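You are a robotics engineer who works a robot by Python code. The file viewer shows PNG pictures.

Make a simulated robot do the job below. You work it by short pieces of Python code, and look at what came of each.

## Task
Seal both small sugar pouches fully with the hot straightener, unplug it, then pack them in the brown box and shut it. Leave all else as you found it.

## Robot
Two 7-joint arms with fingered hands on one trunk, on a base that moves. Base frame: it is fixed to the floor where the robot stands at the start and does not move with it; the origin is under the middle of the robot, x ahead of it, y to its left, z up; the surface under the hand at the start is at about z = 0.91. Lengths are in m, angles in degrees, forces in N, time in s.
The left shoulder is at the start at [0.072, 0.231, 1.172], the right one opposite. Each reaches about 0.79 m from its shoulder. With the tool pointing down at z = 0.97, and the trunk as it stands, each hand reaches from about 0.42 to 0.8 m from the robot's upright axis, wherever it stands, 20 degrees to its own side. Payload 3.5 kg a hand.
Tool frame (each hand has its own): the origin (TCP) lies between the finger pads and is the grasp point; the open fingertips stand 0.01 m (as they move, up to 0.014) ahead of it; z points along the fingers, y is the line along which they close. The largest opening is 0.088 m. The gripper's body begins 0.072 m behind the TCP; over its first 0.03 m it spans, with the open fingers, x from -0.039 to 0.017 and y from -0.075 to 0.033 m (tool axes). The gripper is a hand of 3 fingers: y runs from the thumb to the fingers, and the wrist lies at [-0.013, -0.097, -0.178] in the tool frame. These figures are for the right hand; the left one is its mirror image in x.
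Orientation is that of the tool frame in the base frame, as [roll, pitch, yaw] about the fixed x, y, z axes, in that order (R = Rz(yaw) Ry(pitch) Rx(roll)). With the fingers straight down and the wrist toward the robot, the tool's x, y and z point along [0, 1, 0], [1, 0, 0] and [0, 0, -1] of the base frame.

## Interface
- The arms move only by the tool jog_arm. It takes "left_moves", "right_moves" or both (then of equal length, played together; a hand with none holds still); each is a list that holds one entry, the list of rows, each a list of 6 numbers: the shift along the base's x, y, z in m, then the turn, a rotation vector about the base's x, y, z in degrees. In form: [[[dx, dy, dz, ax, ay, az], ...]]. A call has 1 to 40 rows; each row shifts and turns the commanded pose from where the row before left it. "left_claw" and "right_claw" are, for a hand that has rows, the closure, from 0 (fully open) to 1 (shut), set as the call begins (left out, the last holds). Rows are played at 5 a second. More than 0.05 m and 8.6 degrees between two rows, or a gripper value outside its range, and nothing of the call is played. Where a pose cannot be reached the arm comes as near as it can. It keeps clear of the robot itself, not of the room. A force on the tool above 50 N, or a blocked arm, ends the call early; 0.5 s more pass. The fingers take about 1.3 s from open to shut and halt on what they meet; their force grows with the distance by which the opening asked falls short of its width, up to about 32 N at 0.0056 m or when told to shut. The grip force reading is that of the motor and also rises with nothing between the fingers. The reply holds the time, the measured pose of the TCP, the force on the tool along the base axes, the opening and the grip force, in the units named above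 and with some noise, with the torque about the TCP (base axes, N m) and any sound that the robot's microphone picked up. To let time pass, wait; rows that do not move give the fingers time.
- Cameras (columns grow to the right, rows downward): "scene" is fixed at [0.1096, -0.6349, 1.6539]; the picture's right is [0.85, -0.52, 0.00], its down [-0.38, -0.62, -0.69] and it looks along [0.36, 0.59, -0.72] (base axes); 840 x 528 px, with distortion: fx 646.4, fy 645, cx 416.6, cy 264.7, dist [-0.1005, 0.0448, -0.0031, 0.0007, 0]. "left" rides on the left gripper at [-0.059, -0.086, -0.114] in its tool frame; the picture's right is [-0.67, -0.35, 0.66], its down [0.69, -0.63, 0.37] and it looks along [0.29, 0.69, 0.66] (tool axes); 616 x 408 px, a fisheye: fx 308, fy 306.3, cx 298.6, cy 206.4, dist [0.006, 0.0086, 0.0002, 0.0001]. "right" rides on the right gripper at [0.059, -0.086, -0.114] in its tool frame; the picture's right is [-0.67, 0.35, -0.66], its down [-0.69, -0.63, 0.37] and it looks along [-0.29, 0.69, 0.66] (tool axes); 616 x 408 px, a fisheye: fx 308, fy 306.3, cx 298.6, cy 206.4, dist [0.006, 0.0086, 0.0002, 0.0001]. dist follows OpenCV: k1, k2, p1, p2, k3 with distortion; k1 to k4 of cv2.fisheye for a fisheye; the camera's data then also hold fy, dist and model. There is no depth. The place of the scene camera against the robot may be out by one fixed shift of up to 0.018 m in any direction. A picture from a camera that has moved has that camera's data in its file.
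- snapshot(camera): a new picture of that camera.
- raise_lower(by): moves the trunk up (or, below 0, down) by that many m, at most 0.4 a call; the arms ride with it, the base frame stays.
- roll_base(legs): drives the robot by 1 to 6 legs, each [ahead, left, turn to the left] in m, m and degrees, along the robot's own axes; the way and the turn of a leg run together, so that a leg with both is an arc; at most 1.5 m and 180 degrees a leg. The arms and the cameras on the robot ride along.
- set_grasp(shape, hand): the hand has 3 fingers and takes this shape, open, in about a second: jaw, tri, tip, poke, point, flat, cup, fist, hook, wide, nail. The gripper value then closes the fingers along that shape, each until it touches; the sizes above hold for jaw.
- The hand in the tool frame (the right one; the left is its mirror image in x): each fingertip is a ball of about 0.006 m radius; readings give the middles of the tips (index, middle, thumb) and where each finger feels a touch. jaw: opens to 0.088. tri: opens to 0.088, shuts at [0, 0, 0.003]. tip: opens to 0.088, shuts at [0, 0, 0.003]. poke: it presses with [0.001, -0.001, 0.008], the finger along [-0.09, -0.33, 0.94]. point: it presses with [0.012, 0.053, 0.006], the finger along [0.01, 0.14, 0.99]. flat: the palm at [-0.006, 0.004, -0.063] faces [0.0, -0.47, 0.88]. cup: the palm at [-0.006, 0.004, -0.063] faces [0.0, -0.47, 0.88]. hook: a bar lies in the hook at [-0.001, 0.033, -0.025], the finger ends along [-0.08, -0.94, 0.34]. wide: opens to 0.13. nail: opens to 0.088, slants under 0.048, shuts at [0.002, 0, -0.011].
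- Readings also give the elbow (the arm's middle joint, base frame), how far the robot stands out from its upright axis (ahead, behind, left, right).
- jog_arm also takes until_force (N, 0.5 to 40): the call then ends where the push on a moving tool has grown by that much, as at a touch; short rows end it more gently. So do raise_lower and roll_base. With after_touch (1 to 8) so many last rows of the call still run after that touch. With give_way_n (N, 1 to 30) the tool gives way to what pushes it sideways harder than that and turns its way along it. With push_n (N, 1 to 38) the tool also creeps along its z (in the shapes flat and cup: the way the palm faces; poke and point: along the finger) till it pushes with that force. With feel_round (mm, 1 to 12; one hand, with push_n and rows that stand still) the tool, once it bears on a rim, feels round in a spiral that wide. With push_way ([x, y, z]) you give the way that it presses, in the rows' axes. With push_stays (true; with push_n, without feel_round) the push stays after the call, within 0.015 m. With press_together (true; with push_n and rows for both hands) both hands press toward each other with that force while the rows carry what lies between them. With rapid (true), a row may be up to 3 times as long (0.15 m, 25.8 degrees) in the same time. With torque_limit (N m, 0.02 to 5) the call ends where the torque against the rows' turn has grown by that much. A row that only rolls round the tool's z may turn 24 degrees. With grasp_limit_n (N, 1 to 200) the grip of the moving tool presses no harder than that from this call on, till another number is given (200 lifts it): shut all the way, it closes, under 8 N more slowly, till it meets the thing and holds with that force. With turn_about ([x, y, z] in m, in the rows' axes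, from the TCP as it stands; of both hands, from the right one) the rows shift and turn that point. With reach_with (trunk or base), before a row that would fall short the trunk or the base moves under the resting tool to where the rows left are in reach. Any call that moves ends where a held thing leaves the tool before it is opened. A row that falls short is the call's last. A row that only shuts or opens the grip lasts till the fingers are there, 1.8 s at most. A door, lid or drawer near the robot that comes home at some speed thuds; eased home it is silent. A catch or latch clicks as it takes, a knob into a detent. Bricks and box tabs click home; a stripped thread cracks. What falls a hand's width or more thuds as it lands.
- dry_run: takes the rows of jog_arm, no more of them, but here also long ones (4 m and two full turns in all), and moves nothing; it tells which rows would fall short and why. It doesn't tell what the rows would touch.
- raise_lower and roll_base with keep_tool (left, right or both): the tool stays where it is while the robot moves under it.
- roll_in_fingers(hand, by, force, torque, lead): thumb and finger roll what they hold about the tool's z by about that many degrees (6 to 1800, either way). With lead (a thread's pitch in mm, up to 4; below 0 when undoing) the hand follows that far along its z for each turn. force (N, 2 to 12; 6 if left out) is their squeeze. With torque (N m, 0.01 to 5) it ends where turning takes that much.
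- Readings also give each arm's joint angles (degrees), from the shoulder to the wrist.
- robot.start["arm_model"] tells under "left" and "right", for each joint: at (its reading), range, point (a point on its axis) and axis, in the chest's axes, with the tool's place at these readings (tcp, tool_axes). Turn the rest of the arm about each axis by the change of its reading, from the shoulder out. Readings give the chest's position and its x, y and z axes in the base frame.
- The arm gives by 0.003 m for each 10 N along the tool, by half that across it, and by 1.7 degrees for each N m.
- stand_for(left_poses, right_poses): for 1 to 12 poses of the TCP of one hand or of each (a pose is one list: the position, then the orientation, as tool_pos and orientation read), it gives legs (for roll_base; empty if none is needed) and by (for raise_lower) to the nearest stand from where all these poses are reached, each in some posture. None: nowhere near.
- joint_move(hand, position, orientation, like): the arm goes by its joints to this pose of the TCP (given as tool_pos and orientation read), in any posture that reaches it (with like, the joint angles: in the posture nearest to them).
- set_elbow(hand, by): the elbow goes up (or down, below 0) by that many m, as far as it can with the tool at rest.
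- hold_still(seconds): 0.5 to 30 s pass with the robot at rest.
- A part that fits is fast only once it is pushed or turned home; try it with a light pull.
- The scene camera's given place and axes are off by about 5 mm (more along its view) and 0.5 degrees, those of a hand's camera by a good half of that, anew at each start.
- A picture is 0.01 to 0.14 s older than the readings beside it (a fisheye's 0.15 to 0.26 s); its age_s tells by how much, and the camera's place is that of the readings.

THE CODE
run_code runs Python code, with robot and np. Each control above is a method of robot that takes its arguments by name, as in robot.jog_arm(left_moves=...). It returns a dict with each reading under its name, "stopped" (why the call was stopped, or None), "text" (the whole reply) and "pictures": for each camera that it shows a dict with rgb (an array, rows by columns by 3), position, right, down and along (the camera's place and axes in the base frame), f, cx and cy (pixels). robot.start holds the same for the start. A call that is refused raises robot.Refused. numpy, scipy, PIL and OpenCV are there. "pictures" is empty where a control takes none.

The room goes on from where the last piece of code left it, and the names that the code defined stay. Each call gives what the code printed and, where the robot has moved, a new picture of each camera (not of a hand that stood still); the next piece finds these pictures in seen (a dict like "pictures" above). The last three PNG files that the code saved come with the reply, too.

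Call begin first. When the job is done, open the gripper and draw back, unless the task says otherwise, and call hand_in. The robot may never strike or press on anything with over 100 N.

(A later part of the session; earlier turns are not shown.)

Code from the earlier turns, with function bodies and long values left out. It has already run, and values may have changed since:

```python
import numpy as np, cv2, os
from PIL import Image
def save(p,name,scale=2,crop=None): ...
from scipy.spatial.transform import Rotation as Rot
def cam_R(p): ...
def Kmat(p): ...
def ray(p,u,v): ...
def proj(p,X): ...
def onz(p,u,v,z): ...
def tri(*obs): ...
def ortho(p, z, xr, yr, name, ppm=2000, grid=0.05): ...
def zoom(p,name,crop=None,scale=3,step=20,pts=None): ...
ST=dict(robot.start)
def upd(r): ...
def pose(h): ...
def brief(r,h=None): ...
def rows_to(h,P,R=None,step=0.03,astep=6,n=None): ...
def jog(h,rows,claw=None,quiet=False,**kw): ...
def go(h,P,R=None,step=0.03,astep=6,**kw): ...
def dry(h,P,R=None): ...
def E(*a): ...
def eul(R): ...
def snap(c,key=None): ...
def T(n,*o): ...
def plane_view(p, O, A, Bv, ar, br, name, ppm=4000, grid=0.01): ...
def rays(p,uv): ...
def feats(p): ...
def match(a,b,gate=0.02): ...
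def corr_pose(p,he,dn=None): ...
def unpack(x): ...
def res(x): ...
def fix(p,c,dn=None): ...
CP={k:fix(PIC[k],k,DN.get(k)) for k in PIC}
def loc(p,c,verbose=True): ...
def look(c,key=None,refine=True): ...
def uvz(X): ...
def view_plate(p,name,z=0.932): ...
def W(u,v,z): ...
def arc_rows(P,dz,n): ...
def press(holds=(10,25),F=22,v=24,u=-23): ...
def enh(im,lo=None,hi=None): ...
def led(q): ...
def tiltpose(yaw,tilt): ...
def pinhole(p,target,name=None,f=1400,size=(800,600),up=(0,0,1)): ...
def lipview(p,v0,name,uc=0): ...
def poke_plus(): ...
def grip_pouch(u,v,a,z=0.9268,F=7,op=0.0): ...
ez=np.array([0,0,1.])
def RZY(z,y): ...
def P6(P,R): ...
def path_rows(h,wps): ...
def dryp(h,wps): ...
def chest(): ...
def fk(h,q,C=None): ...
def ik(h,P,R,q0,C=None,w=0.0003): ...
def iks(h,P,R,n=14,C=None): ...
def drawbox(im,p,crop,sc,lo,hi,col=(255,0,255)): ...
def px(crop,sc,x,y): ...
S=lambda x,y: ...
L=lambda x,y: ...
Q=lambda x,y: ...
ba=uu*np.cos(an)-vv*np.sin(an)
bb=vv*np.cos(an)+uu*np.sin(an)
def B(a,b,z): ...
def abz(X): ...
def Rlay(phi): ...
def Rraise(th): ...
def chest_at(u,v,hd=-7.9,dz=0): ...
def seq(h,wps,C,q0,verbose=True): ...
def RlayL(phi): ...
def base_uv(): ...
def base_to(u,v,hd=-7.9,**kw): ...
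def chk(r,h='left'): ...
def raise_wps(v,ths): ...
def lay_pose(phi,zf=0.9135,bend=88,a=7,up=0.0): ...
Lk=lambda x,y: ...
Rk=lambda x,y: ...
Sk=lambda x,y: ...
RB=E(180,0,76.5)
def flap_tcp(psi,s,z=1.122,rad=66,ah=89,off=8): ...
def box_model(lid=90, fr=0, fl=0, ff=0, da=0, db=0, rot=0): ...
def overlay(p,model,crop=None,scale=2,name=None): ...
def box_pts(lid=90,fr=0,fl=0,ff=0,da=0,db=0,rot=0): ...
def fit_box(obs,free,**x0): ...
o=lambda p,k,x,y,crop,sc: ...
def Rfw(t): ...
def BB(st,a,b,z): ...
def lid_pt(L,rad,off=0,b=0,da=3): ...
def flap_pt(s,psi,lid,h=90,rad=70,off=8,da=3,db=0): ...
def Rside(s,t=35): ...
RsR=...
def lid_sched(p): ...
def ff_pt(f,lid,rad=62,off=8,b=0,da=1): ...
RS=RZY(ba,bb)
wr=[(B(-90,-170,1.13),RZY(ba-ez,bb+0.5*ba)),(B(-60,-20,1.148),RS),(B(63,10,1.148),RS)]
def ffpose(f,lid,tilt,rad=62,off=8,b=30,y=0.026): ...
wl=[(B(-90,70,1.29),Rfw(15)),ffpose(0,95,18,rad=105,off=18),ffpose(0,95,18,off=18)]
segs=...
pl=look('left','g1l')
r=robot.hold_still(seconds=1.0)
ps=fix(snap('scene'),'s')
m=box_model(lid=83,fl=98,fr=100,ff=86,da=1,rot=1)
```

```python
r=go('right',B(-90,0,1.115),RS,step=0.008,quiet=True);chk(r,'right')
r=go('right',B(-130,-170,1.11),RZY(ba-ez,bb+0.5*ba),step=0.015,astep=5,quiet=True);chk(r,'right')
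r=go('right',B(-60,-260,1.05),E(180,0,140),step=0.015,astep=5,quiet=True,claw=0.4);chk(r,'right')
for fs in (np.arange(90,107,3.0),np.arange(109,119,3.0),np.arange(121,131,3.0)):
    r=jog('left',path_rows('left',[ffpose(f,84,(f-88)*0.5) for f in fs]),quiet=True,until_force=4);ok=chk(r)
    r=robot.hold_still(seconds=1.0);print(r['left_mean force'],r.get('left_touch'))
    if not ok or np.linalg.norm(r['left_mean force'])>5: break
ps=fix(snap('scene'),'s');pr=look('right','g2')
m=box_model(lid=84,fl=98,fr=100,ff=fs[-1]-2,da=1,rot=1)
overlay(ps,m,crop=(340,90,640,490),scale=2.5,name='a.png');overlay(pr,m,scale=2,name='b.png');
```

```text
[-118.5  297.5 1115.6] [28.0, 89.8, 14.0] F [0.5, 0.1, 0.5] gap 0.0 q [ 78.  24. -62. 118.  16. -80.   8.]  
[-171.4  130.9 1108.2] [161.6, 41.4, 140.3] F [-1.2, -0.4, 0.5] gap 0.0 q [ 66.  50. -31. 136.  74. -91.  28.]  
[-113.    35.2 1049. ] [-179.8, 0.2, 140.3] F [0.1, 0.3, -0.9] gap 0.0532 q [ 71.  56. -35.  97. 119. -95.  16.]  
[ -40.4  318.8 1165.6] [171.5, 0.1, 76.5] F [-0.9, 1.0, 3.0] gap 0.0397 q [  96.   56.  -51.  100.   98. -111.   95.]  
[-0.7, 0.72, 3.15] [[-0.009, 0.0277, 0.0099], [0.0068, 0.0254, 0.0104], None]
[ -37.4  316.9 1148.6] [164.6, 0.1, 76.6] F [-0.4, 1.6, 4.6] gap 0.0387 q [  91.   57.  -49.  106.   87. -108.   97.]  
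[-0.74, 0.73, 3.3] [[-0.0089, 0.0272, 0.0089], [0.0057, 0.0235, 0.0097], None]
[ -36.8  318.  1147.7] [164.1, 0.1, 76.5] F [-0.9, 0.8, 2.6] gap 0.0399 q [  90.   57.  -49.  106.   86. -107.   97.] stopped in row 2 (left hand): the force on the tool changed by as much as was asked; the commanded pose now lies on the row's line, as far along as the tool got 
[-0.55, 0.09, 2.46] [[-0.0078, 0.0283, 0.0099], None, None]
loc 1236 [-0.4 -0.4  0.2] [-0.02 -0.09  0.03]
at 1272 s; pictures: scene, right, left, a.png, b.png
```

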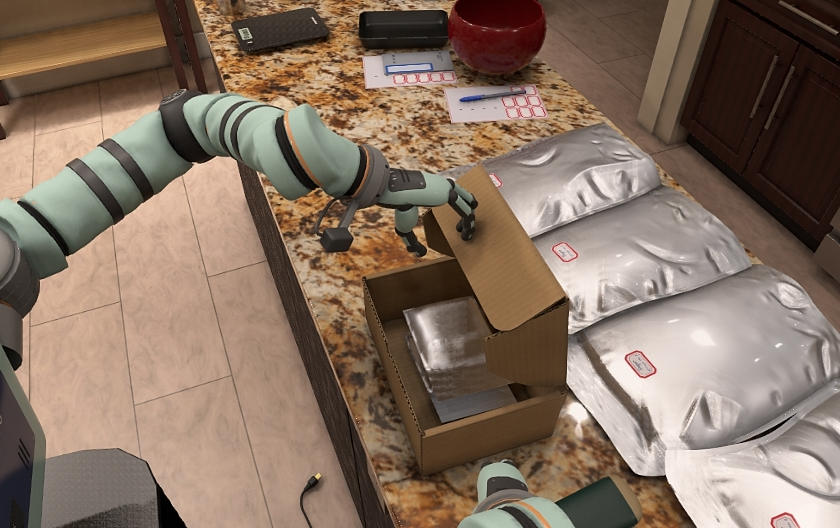

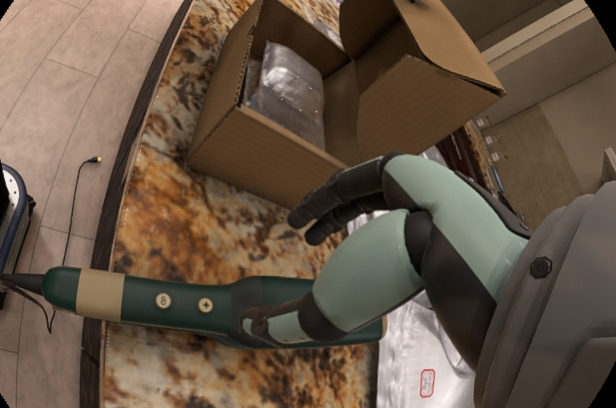

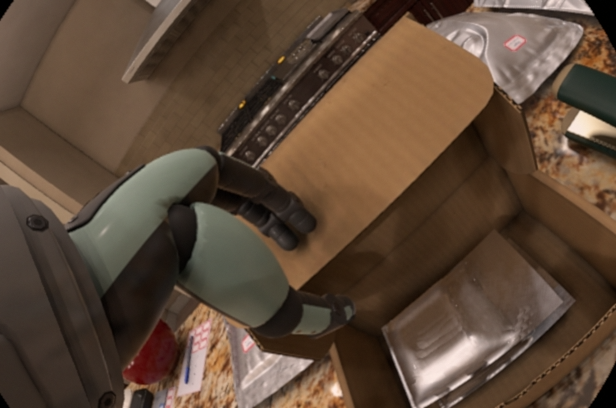

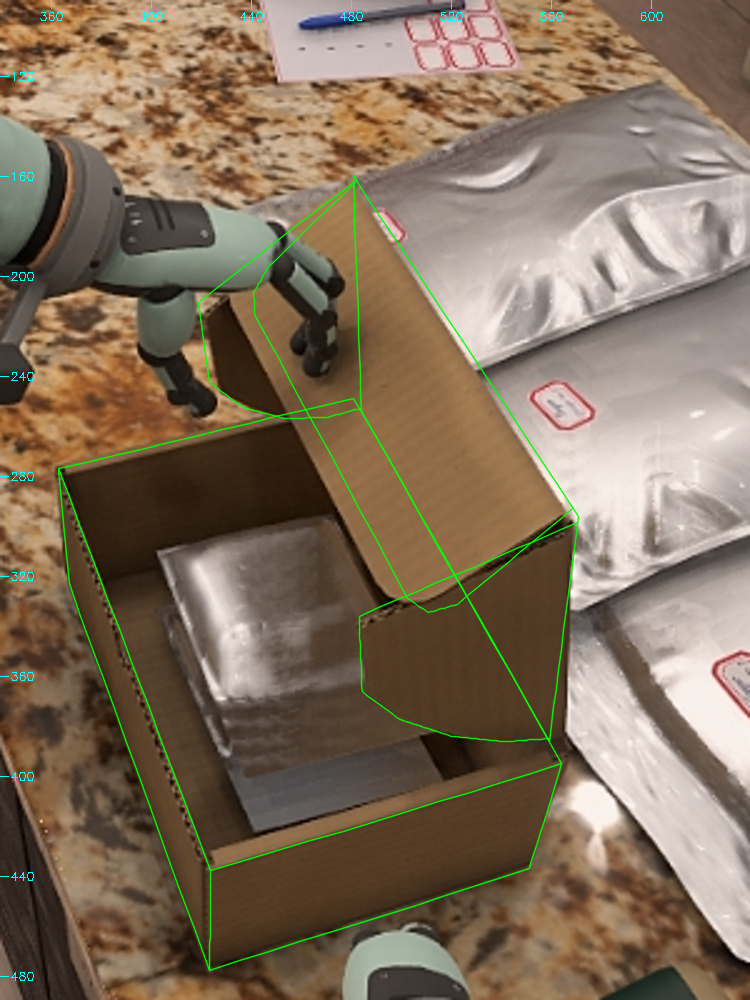

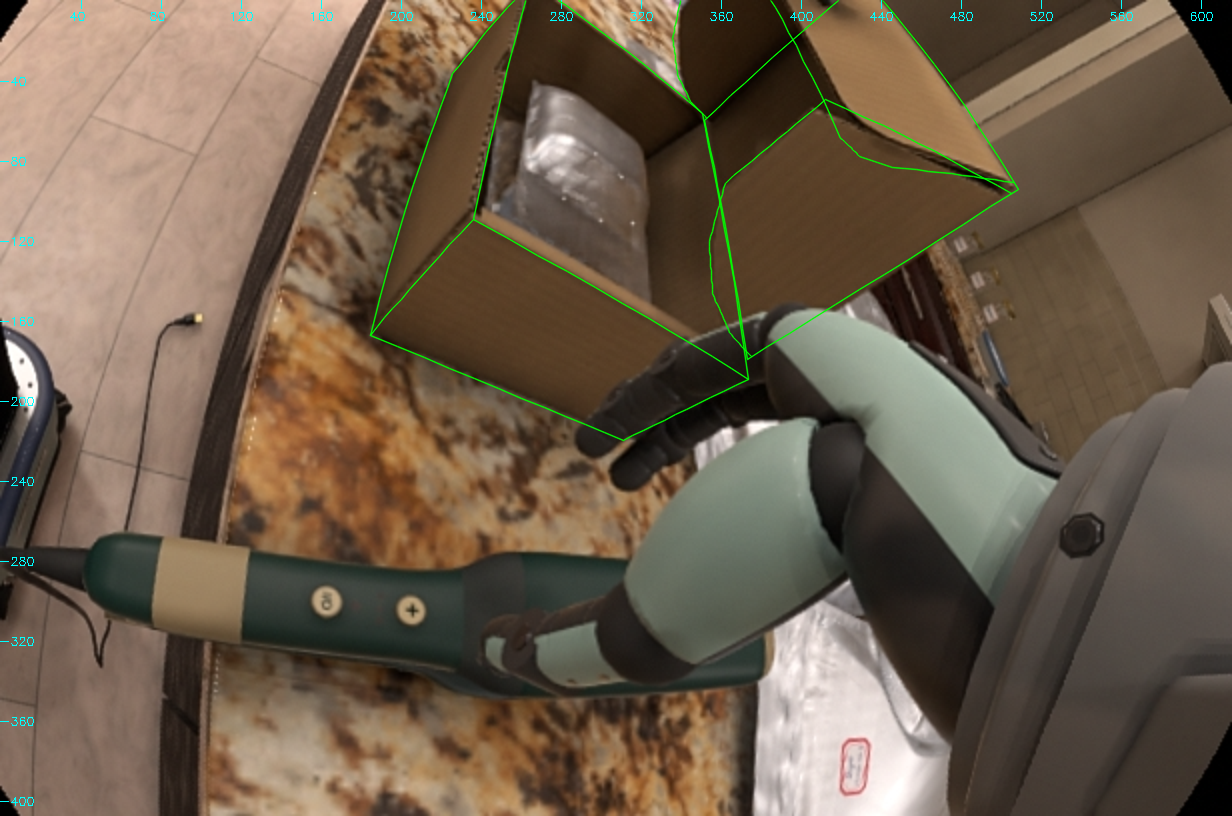

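```python
for i in range(3):
    r=robot.hold_still(seconds=8.0);upd(r);print(r['left_mean force'])
r=jog('left',path_rows('left',[ffpose(f,84,max(0,(f-88)*0.5)) for f in np.arange(115,59,-4.0)]),quiet=True);ok=chk(r)
r=robot.hold_still(seconds=2.0);print(r['left_mean force'],r.get('left_touch'))
ps=fix(snap('scene','s15'),'s');CP['s15']=ps;pr=look('right','g3')
m=box_model(lid=86,fl=98,fr=100,ff=88,da=1,rot=1)
overlay(ps,m,crop=(340,90,640,490),scale=2.5,name='a.png');overlay(pr,m,crop=(150,0,616,260),scale=2.5,name='b.png');
```

```text
[-0.4, 0.13, 2.37]
[-0.45, 0.11, 1.96]
[-0.48, 0.26, 2.0]
[ -33.8  316.5 1211.7] [-180.0, -0.1, 76.6] F [0.4, 0.2, -0.8] gap 0.0394 q [ 105.   52.  -52.   83.  112. -119.   91.]  
[0.2, 0.28, -0.01] None
loc 1191 [-0.2 -0.4  0.2] [-0.03 -0.07  0.03]
at 1301 s; pictures: scene, left, a.png, b.png
```

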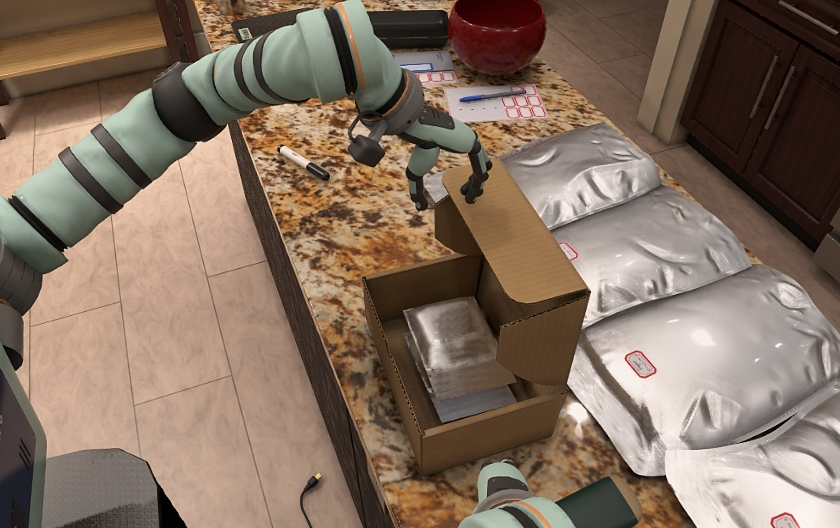

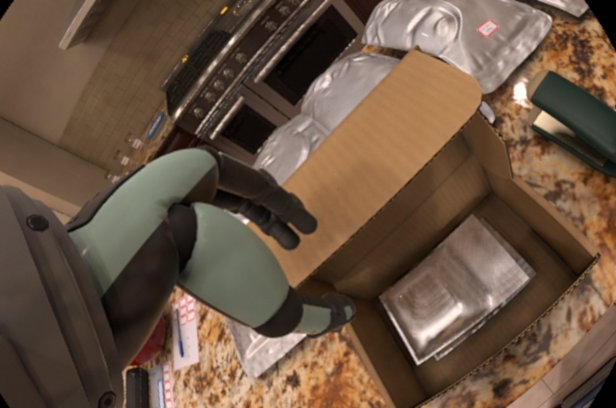

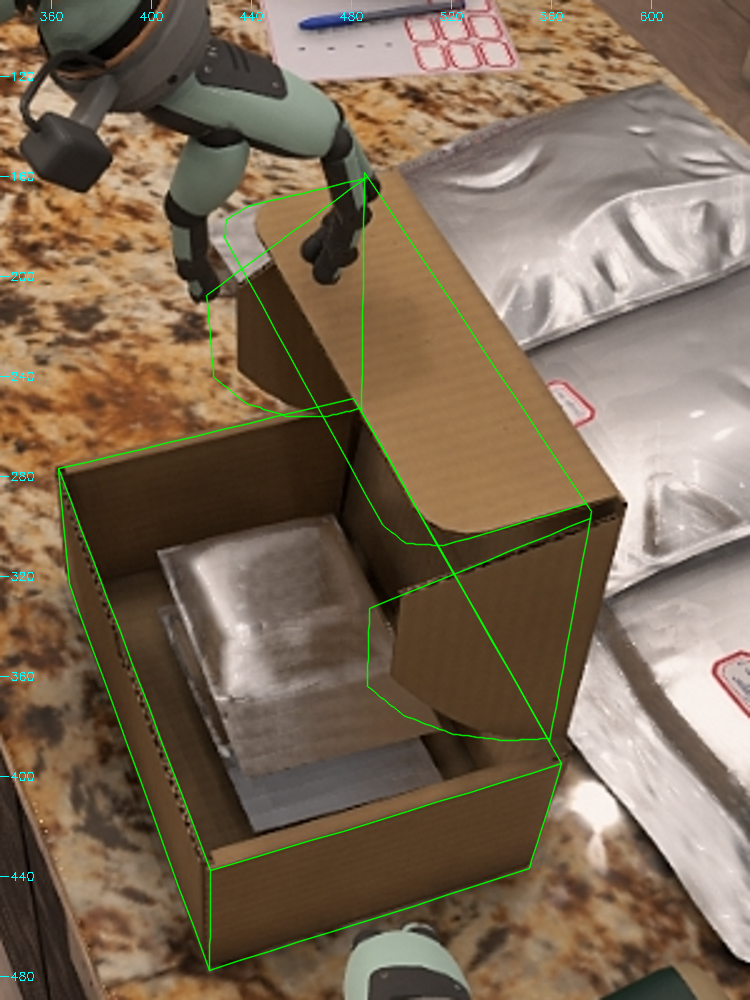

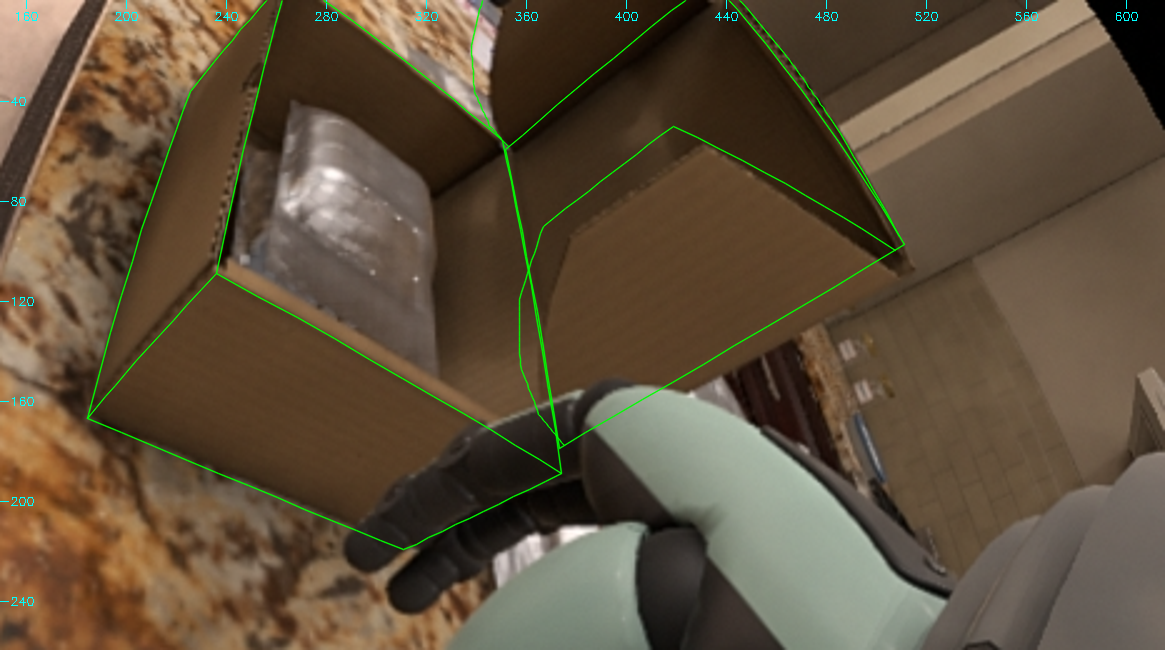

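```python
r=go('left',B(-10,40,1.25),RB,step=0.01,quiet=True);chk(r)
r=robot.set_grasp(shape='wide',hand='left');upd(r)
r=jog('left',[[0]*6]*3,claw=0.08,quiet=True);print(r['left_fingertips'])
ft=np.array(r['left_fingertips']);toW=RB.apply((ft[0]+ft[1])/2)
def lidpose(L,rad=150,off=8,b=40): return lid_pt(L,rad,off,b,da=1)-toW,RB
r=go('left',*lidpose(91,rad=205,off=26),step=0.01,quiet=True);chk(r)
r=go('left',*lidpose(91,rad=152,off=26),step=0.005,quiet=True,until_force=2.5);ok=chk(r)
if ok:
    for Ls in (np.arange(93,74,-2.0),np.arange(73,62,-2.0),np.arange(61,50,-2.0)):
        r=jog('left',path_rows('left',[lidpose(L) for L in Ls]),quiet=True,until_force=4);ok=chk(r)
        r=robot.hold_still(seconds=0.8);print(r['left_mean force'],r.get('left_touch'))
        if not ok or np.linalg.norm(r['left_mean force'])>3.5: break
ps=fix(snap('scene'),'s');pr=look('right','g4')
m=box_model(lid=Ls[-1],fl=98,fr=100,ff=89,da=1,rot=1)
overlay(ps,m,crop=(320,180,620,490),scale=3,name='a.png');overlay(pr,m,crop=(150,0,616,260),scale=2.5,name='b.png');
```

```text
[ -32.2  329.3 1250.9] [179.9, -0.1, 76.6] F [0.4, 0.5, -0.5] gap 0.0394 q [ 110.   52.  -52.   78.  116. -122.   88.]  
[[-0.005, 0.0649, -0.0079], [0.0083, 0.0671, -0.0067], [0.0004, -0.0658, -0.0088]]
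[  26.9  320.8 1207.4] [-180.0, -0.1, 76.6] F [0.4, -0.1, -0.1] gap 0.119 q [ 105.   45.  -50.   65.  103. -113.   76.]  
[  26.7  322.9 1155.2] [180.0, 0.4, 76.7] F [-0.2, -0.3, 0.0] gap 0.119 q [  98.   47.  -51.   73.   99. -108.   78.]  
[ -33.4  327.  1150.9] [-180.0, -0.1, 76.2] F [1.3, -0.2, 0.4] gap 0.1195 q [  97.   55.  -51.   92.  106. -114.   91.]  
[1.0, -0.18, 0.19] [[-0.0059, 0.0546, -0.0224], None, None]
[ -62.5  330.9 1142.3] [179.9, -0.1, 76.2] F [0.4, -0.2, 0.1] gap 0.1204 q [  96.   59.  -52.  101.  108. -114.   97.]  
[1.59, -0.33, 0.92] [[-0.0048, 0.0604, -0.0046], [0.0087, 0.0609, -0.0037], None]
[ -88.3  333.8 1125.2] [-180.0, 0.3, 76.7] F [0.7, -1.3, 1.8] gap 0.1197 q [  94.   62.  -53.  109.  108. -113.  102.]  
[1.29, -0.54, 1.02] [[-0.0053, 0.0604, -0.0047], [0.01, 0.0621, -0.0044], None]
loc 1200 [-0.1 -0.5  0. ] [-0.02 -0.07  0.03]
at 1318 s; pictures: scene, left, a.png, b.png
```

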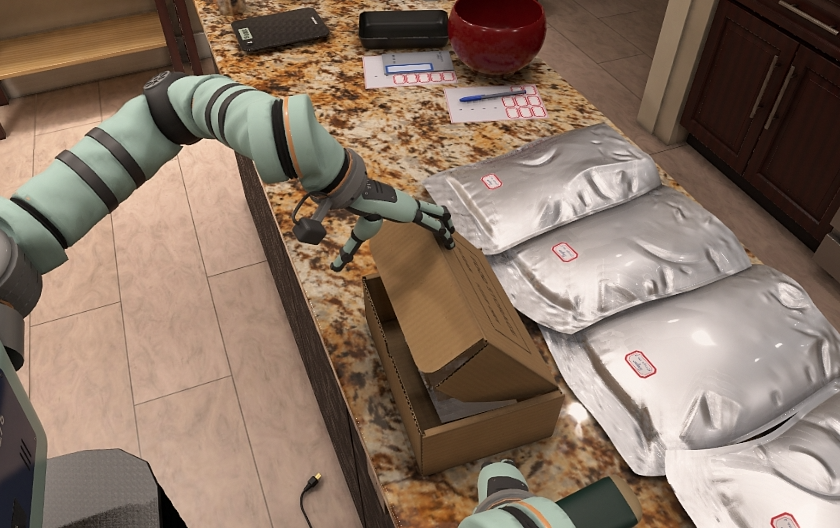

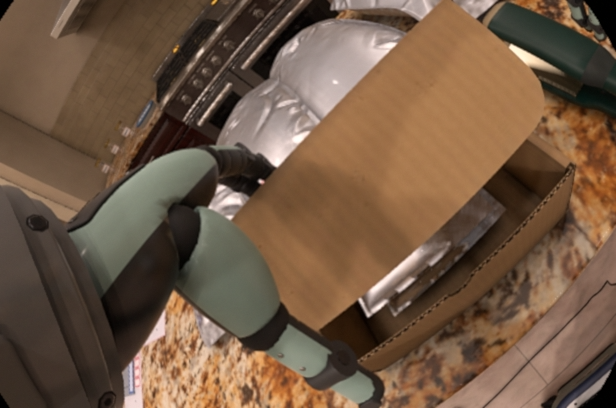

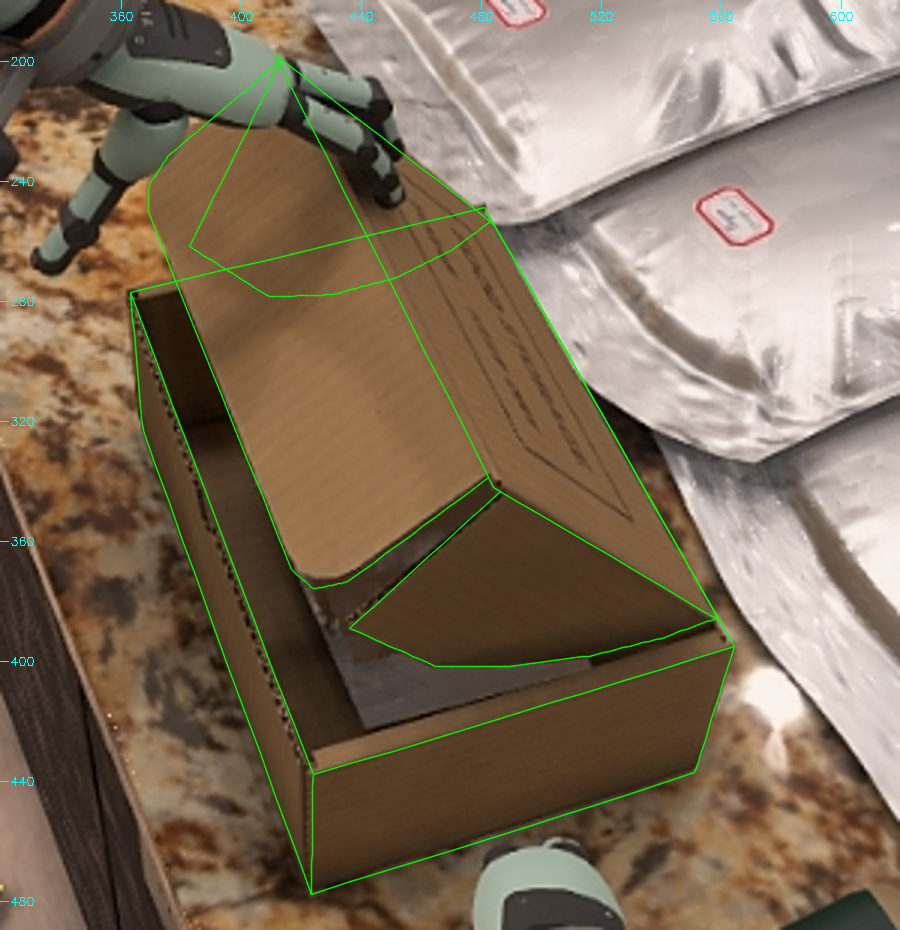

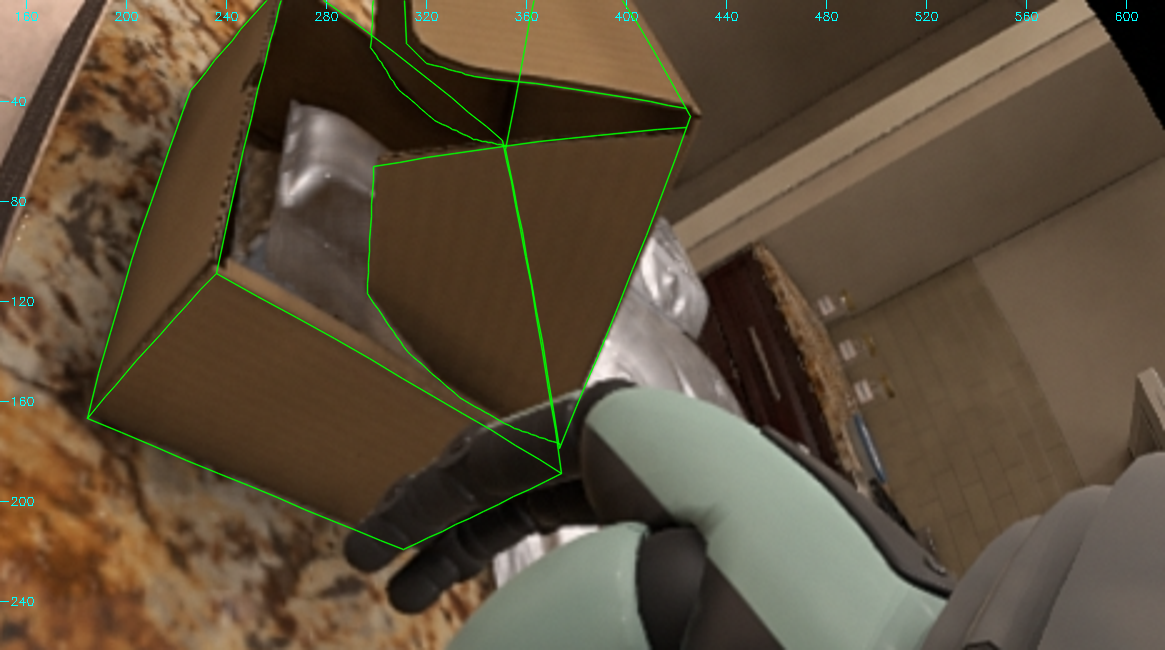

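```python
for c in ['scene','left','right']:
    p=snap(c,'k_'+c); Image.fromarray(p['rgb']).save(f'k_{c}.png')
print(abz(pose('left')[0]),abz(pose('right')[0]),ST['left_fingertips'],ST['right_fingertips'],toW)
print(ST['left_joint angles'],ST['right_joint angles'],ST['left_elbow'],ST['right_elbow'])
```

```text
[ -65.5   39.2 1125.2] [ -59.4 -259.4 1049.5] [[-0.0049, 0.0665, -0.0078], [0.0088, 0.0671, -0.0076], [0.0004, -0.0658, -0.0088]] [[0.0057, 0.0319, 0.003], [-0.0084, 0.0321, 0.0034], [-0.0002, -0.0323, 0.0025]] [ 0.0646 -0.0138  0.0073]
[94.3, 62.1, -53.0, 108.9, 108.4, -113.4, 102.4] [71.3, 55.9, -34.5, 96.9, 119.2, -94.9, 16.3] [0.1988, 0.1302, 1.2132] [0.0018, -0.6748, 1.1121]
at 1318 s; pictures: k_scene.png, k_left.png, k_right.png
```

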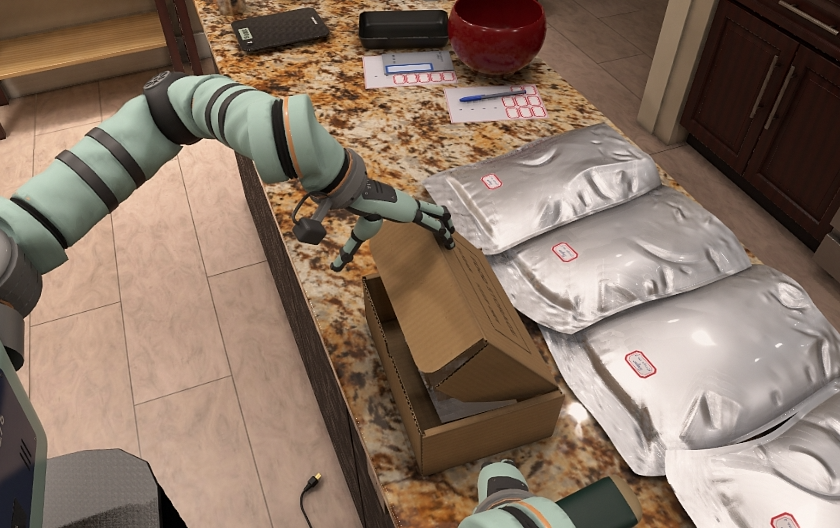

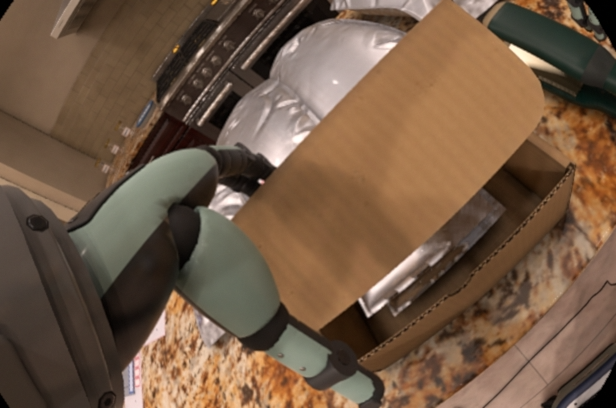

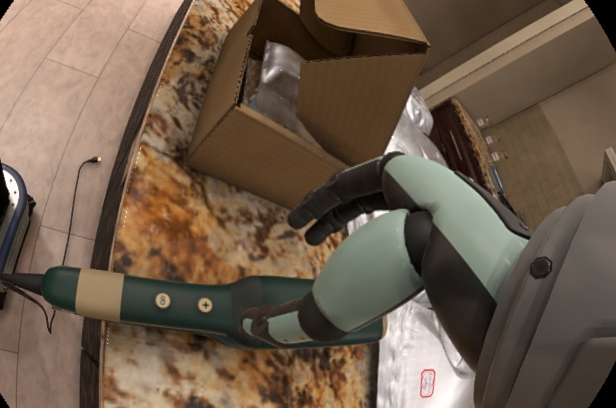

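```python
r=jog('left',path_rows('left',[lidpose(L) for L in [49,46,43,40,37]]),until_force=4,quiet=True);chk(r)
ps=look('scene','m_s');pl=look('left','m_l');pr=look('right','m_r')
overlay(ps,box_model(37,99,99,88,da=1),crop=(320,200,600,500),scale=3,name='a.png')
overlay(pl,box_model(37,99,99,88,da=1),scale=2,name='b.png')
overlay(pr,box_model(37,99,99,88,da=1),crop=(160,0,480,260),scale=3,name='c.png')
```

```text
[-116.8  334.6 1099.6] [179.8, -0.2, 76.8] F [0.8, -0.5, 0.1] gap 0.1204 q [  92.   65.  -55.  117.  107. -113.  108.]  
loc 517 [-0.1  0.6  0.2] [ 0.05  0.01 -0.01]
loc 1190 [-0.2 -0.4  0.1] [-0.03 -0.06  0.03]
at 1320 s; pictures: scene, left, a.png, b.png, c.png
```

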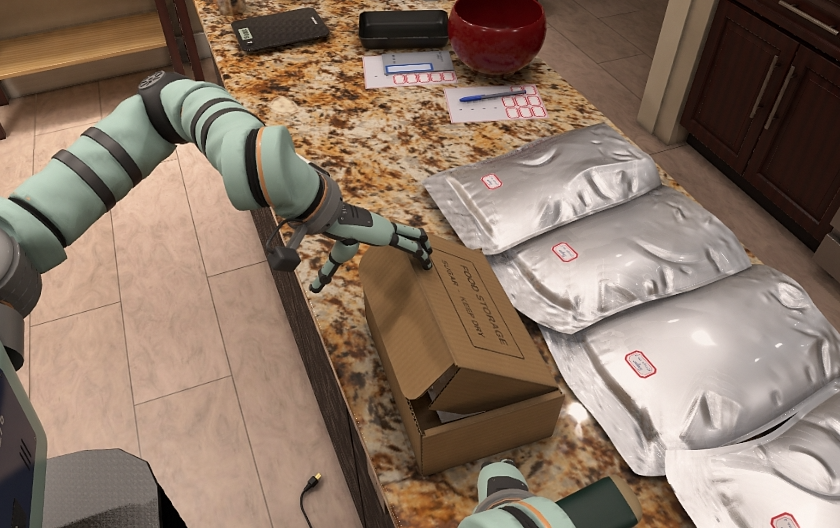

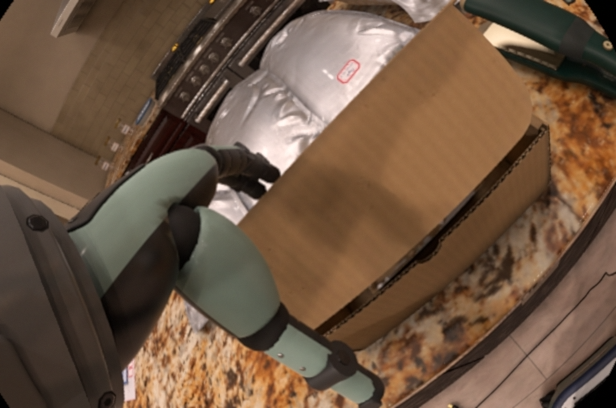

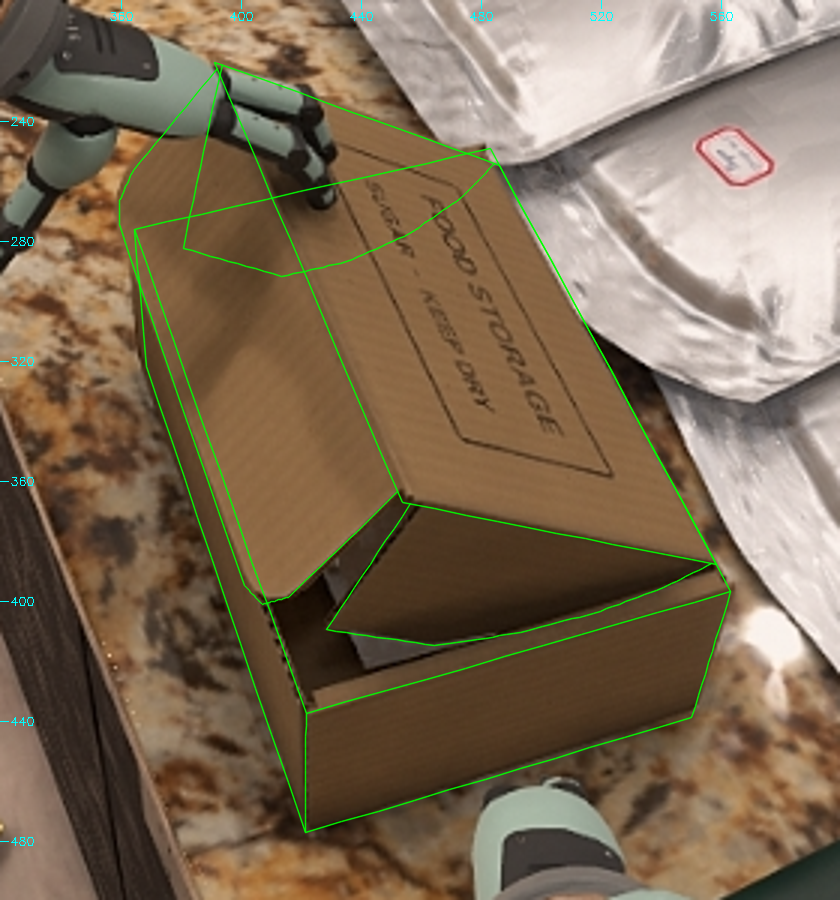

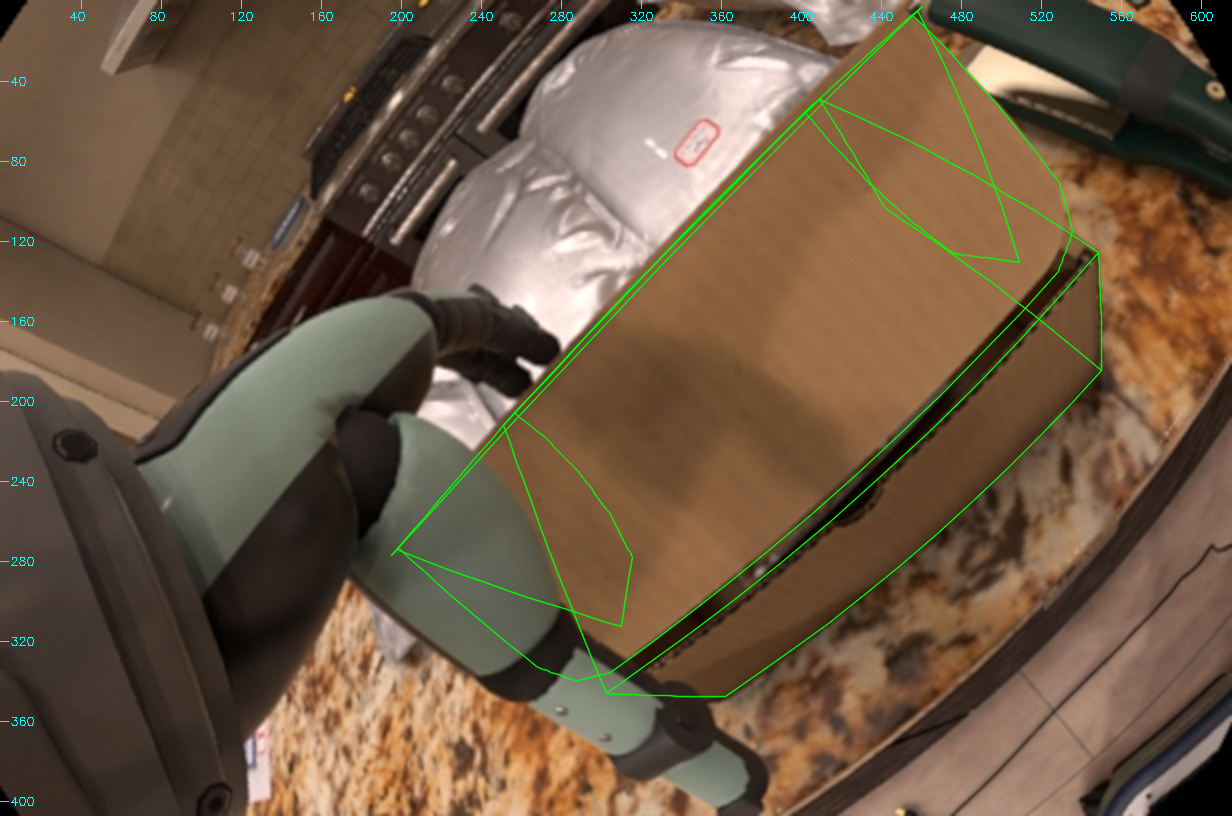

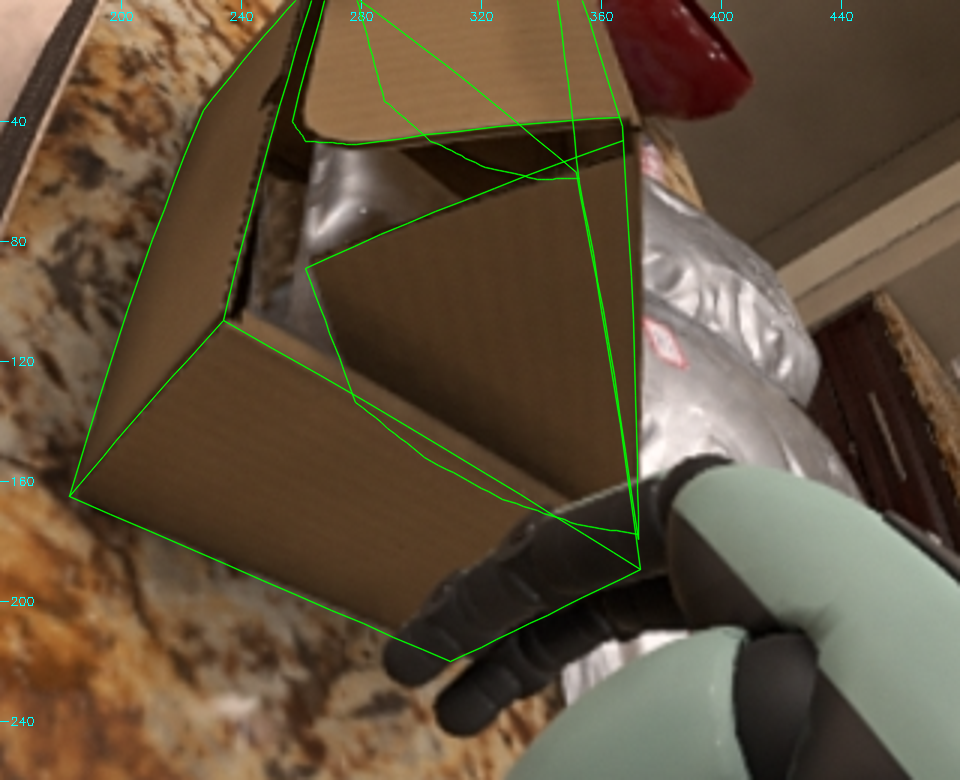

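```python
def Rfy(t,yaw): return Rot.from_rotvec(np.radians(yaw)*ez)*Rfw(t)
print(pose('right')[1].as_matrix().round(2), ST['right_orientation'])
for t,yw in [(45,25),(45,35),(35,25),(55,30)]:
    R=Rfy(t,yw)
    print(t,yw,np.round(R.as_euler('xyz',degrees=True)))
    print(dryp('right',[(B(-140,-200,1.08),R),(B(-135,-75,1.075),R),(B(-87,-50,1.04),R)]))
```

```text
[[-0.77  0.64  0.  ]
 [ 0.64  0.77 -0.01]
 [-0.01 -0.   -1.  ]] [-179.8, 0.3, 140.3]
45 25 [135.   0. 102.]
right hand would fall short: row 1 (row 1: joint 4 at its end (1 is at the shoulder); short by 0.009 m and 5.0 degrees; another posture of the arm reaches the last pose; with reach_with the robot looks for a place from which the rows are in reach)
right fingertips at the last pose, as now bent (base frame): [[0.33, -0.241, 1.061], [0.333, -0.254, 1.061], [0.286, -0.255, 1.015]]
{'stopped': None, 'text': 'right hand would fall short: row 1 (row 1: joint 4 at its end (1 is at the shoulder); short by 0.009 m and 5.0 degrees; another posture of the arm reaches the last pose; with reach_with the robot looks for a place from which the rows are in reach)\nright fingertips at the last pose, as now bent (base frame): [[0.33, -0.241, 1.061], [0.333, -0.254, 1.061], [0.286, -0.255, 1.015]]', 'right hand would fall short': 'row 1 (row 1: joint 4 at its end (1 is at the shoulder); short by 0.009 m and 5.0 degrees; another posture of the arm reaches the last pose; with reach_with the robot looks for a place from which the rows are in reach)', 'right fingertips at the last pose, as now bent (base frame)': [[0.33, -0.241, 1.061], [0.333, -0.254, 1.061], [0.286, -0.255, 1.015]], 'pictures': {}}
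45 35 [135.   0. 112.]
every row is in reach
right fingertips at the last pose, as now bent (base frame): [[0.328, -0.237, 1.061], [0.333, -0.25, 1.061], [0.287, -0.258, 1.015]]
{'stopped': None, 'text': 'every row is in reach\nright fingertips at the last pose, as now bent (base frame): [[0.328, -0.237, 1.061], [0.333, -0.25, 1.061], [0.287, -0.258, 1.015]]', 'every row is in reach': '', 'right fingertips at the last pose, as now bent (base frame)': [[0.328, -0.237, 1.061], [0.333, -0.25, 1.061], [0.287, -0.258, 1.015]], 'pictures': {}}
35 25 [145.   0. 102.]
every row is in reach
right fingertips at the last pose, as now bent (base frame): [[0.334, -0.24, 1.057], [0.336, -0.254, 1.057], [0.282, -0.255, 1.019]]
{'stopped': None, 'text': 'every row is in reach\nright fingertips at the last pose, as now bent (base frame): [[0.334, -0.24, 1.057], [0.336, -0.254, 1.057], [0.282, -0.255, 1.019]]', 'every row is in reach': '', 'right fingertips at the last pose, as now bent (base frame)': [[0.334, -0.24, 1.057], [0.336, -0.254, 1.057], [0.282, -0.255, 1.019]], 'pictures': {}}
55 30 [125.   0. 106.]
right hand would fall short: row 1 (row 1: joint 4 at its end (1 is at the shoulder); short by 0.007 m and 4.0 degrees; another posture of the arm reaches the last pose; with reach_with the robot looks for a place from which the rows are in reach)
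right fingertips at the last pose, as now bent (base frame): [[0.326, -0.24, 1.065], [0.33, -0.253, 1.065], [0.291, -0.255, 1.012]]
{'stopped': None, 'text': 'right hand would fall short: row 1 (row 1: joint 4 at its end (1 is at the shoulder); short by 0.007 m and 4.0 degrees; another posture of the arm reaches the last pose; with reach_with the robot looks for a place from which the rows are in reach)\nright fingertips at the last pose, as now bent (base frame): [[0.326, -0.24, 1.065], [0.33, -0.253, 1.065], [0.291, -0.255, 1.012]]', 'right hand would fall short': 'row 1 (row 1: joint 4 at its end (1 is at the shoulder); short by 0.007 m and 4.0 degrees; another posture of the arm reaches the last pose; with reach_with the robot looks for a place from which the rows are in reach)', 'right fingertips at the last pose, as now bent (base frame)': [[0.326, -0.24, 1.065], [0.33, -0.253, 1.065], [0.291, -0.255, 1.012]], 'pictures': {}}
at 1320 s; pictures: scene
```

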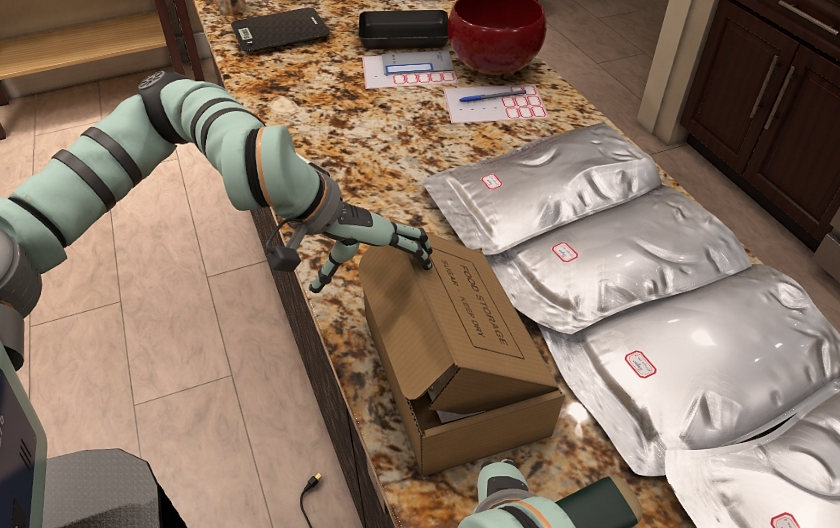

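```python
RF=Rfy(40,32)
r=go('right',B(-140,-210,1.075),RF,claw=1.0,quiet=True,grasp_limit_n=10);chk(r,'right')
r=go('right',B(-135,-75,1.065),RF,step=0.02,quiet=True,until_force=3);chk(r,'right')
print(abz(pose('right')[0]),r['right_fingertips'])
```

```text
[-187.3   93.3 1077.2] [140.1, -0.1, 108.4] F [0.4, -0.4, 0.3] gap 0.0 q [ 37.  39. -14. 144.  55. -86.  58.]  
[-168.4  226.6 1063.6] [139.8, 0.1, 108.3] F [-0.6, -0.5, 0.1] gap 0.0 q [ 49.  18. -36. 133.  34. -96.  66.]  
[-134.7  -75.3 1063.6] [[0.0046, -0.0017, 0.0025], [-0.0086, 0.0022, 0.0032], [-0.0024, -0.0047, 0.0036]]
at 1328 s; pictures: scene, right
```

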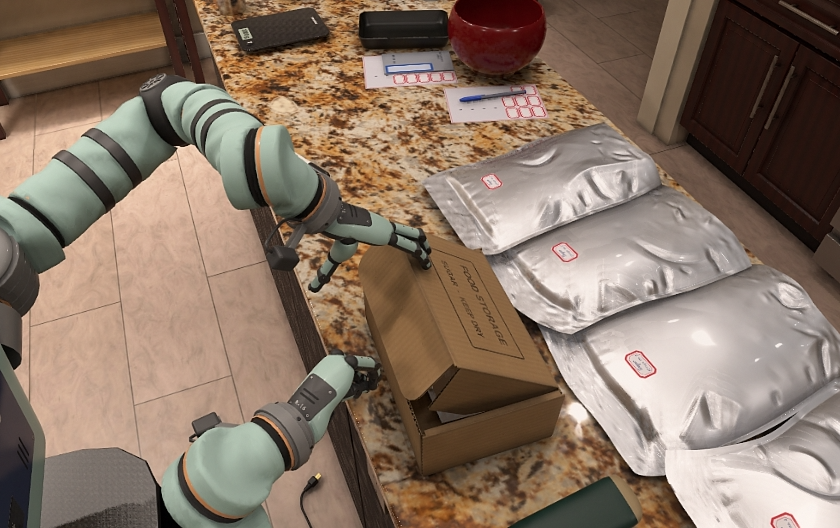

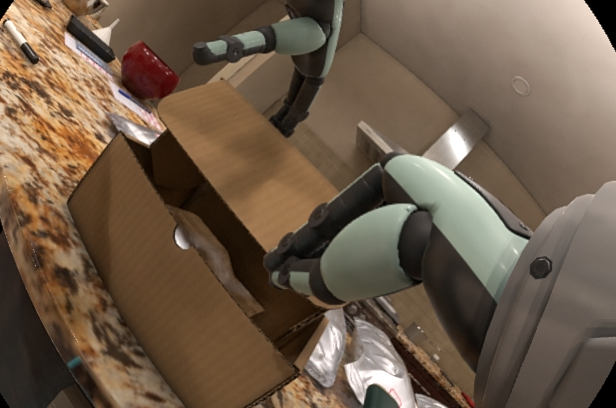

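```python
r=jog('left',path_rows('left',[lidpose(L) for L in [35,33]]),until_force=4,quiet=True);chk(r)
def rtip():
    P,R=pose('right');return np.round([abz(P+R.apply(t)) for t in ST['right_fingertips']],1)
r=go('right',B(-112,-45,1.062),RF,step=0.01,quiet=True,until_force=2);chk(r,'right');print(rtip())
ps=look('scene','m_s');pl=look('left','m_l');pr=look('right','m_r')
overlay(ps,box_model(34,99,99,88,da=1),crop=(320,200,600,500),scale=3,name='a.png')
overlay(pl,box_model(34,99,99,88,da=1),scale=2,name='b.png')
overlay(pr,box_model(34,99,99,88,da=1),scale=2,name='c.png')
```

```text
[-124.5  333.3 1093. ] [-179.7, -0.3, 76.1] F [0.2, 0.4, 0.3] gap 0.1202 q [  90.   64.  -54.  119.  107. -114.  109.]  
[-142.6  255.  1061.7] [139.8, 0.0, 108.9] F [-0.1, -0.4, 0.4] gap 0.0 q [ 53.  15. -37. 125.  31. -91.  64.]  
[[-111.3  -38.1 1061. ]
 [-104.2  -50.6 1060. ]
 [-111.2  -46.2 1057.7]]
loc 293 [-1.3  0.1 -0.3] [0.07 0.03 0.03]
loc 390 [ 0.2  1.3 -0.7] [-0.02  0.01  0.06]
at 1337 s; pictures: scene, right, left, a.png, b.png, c.png
```

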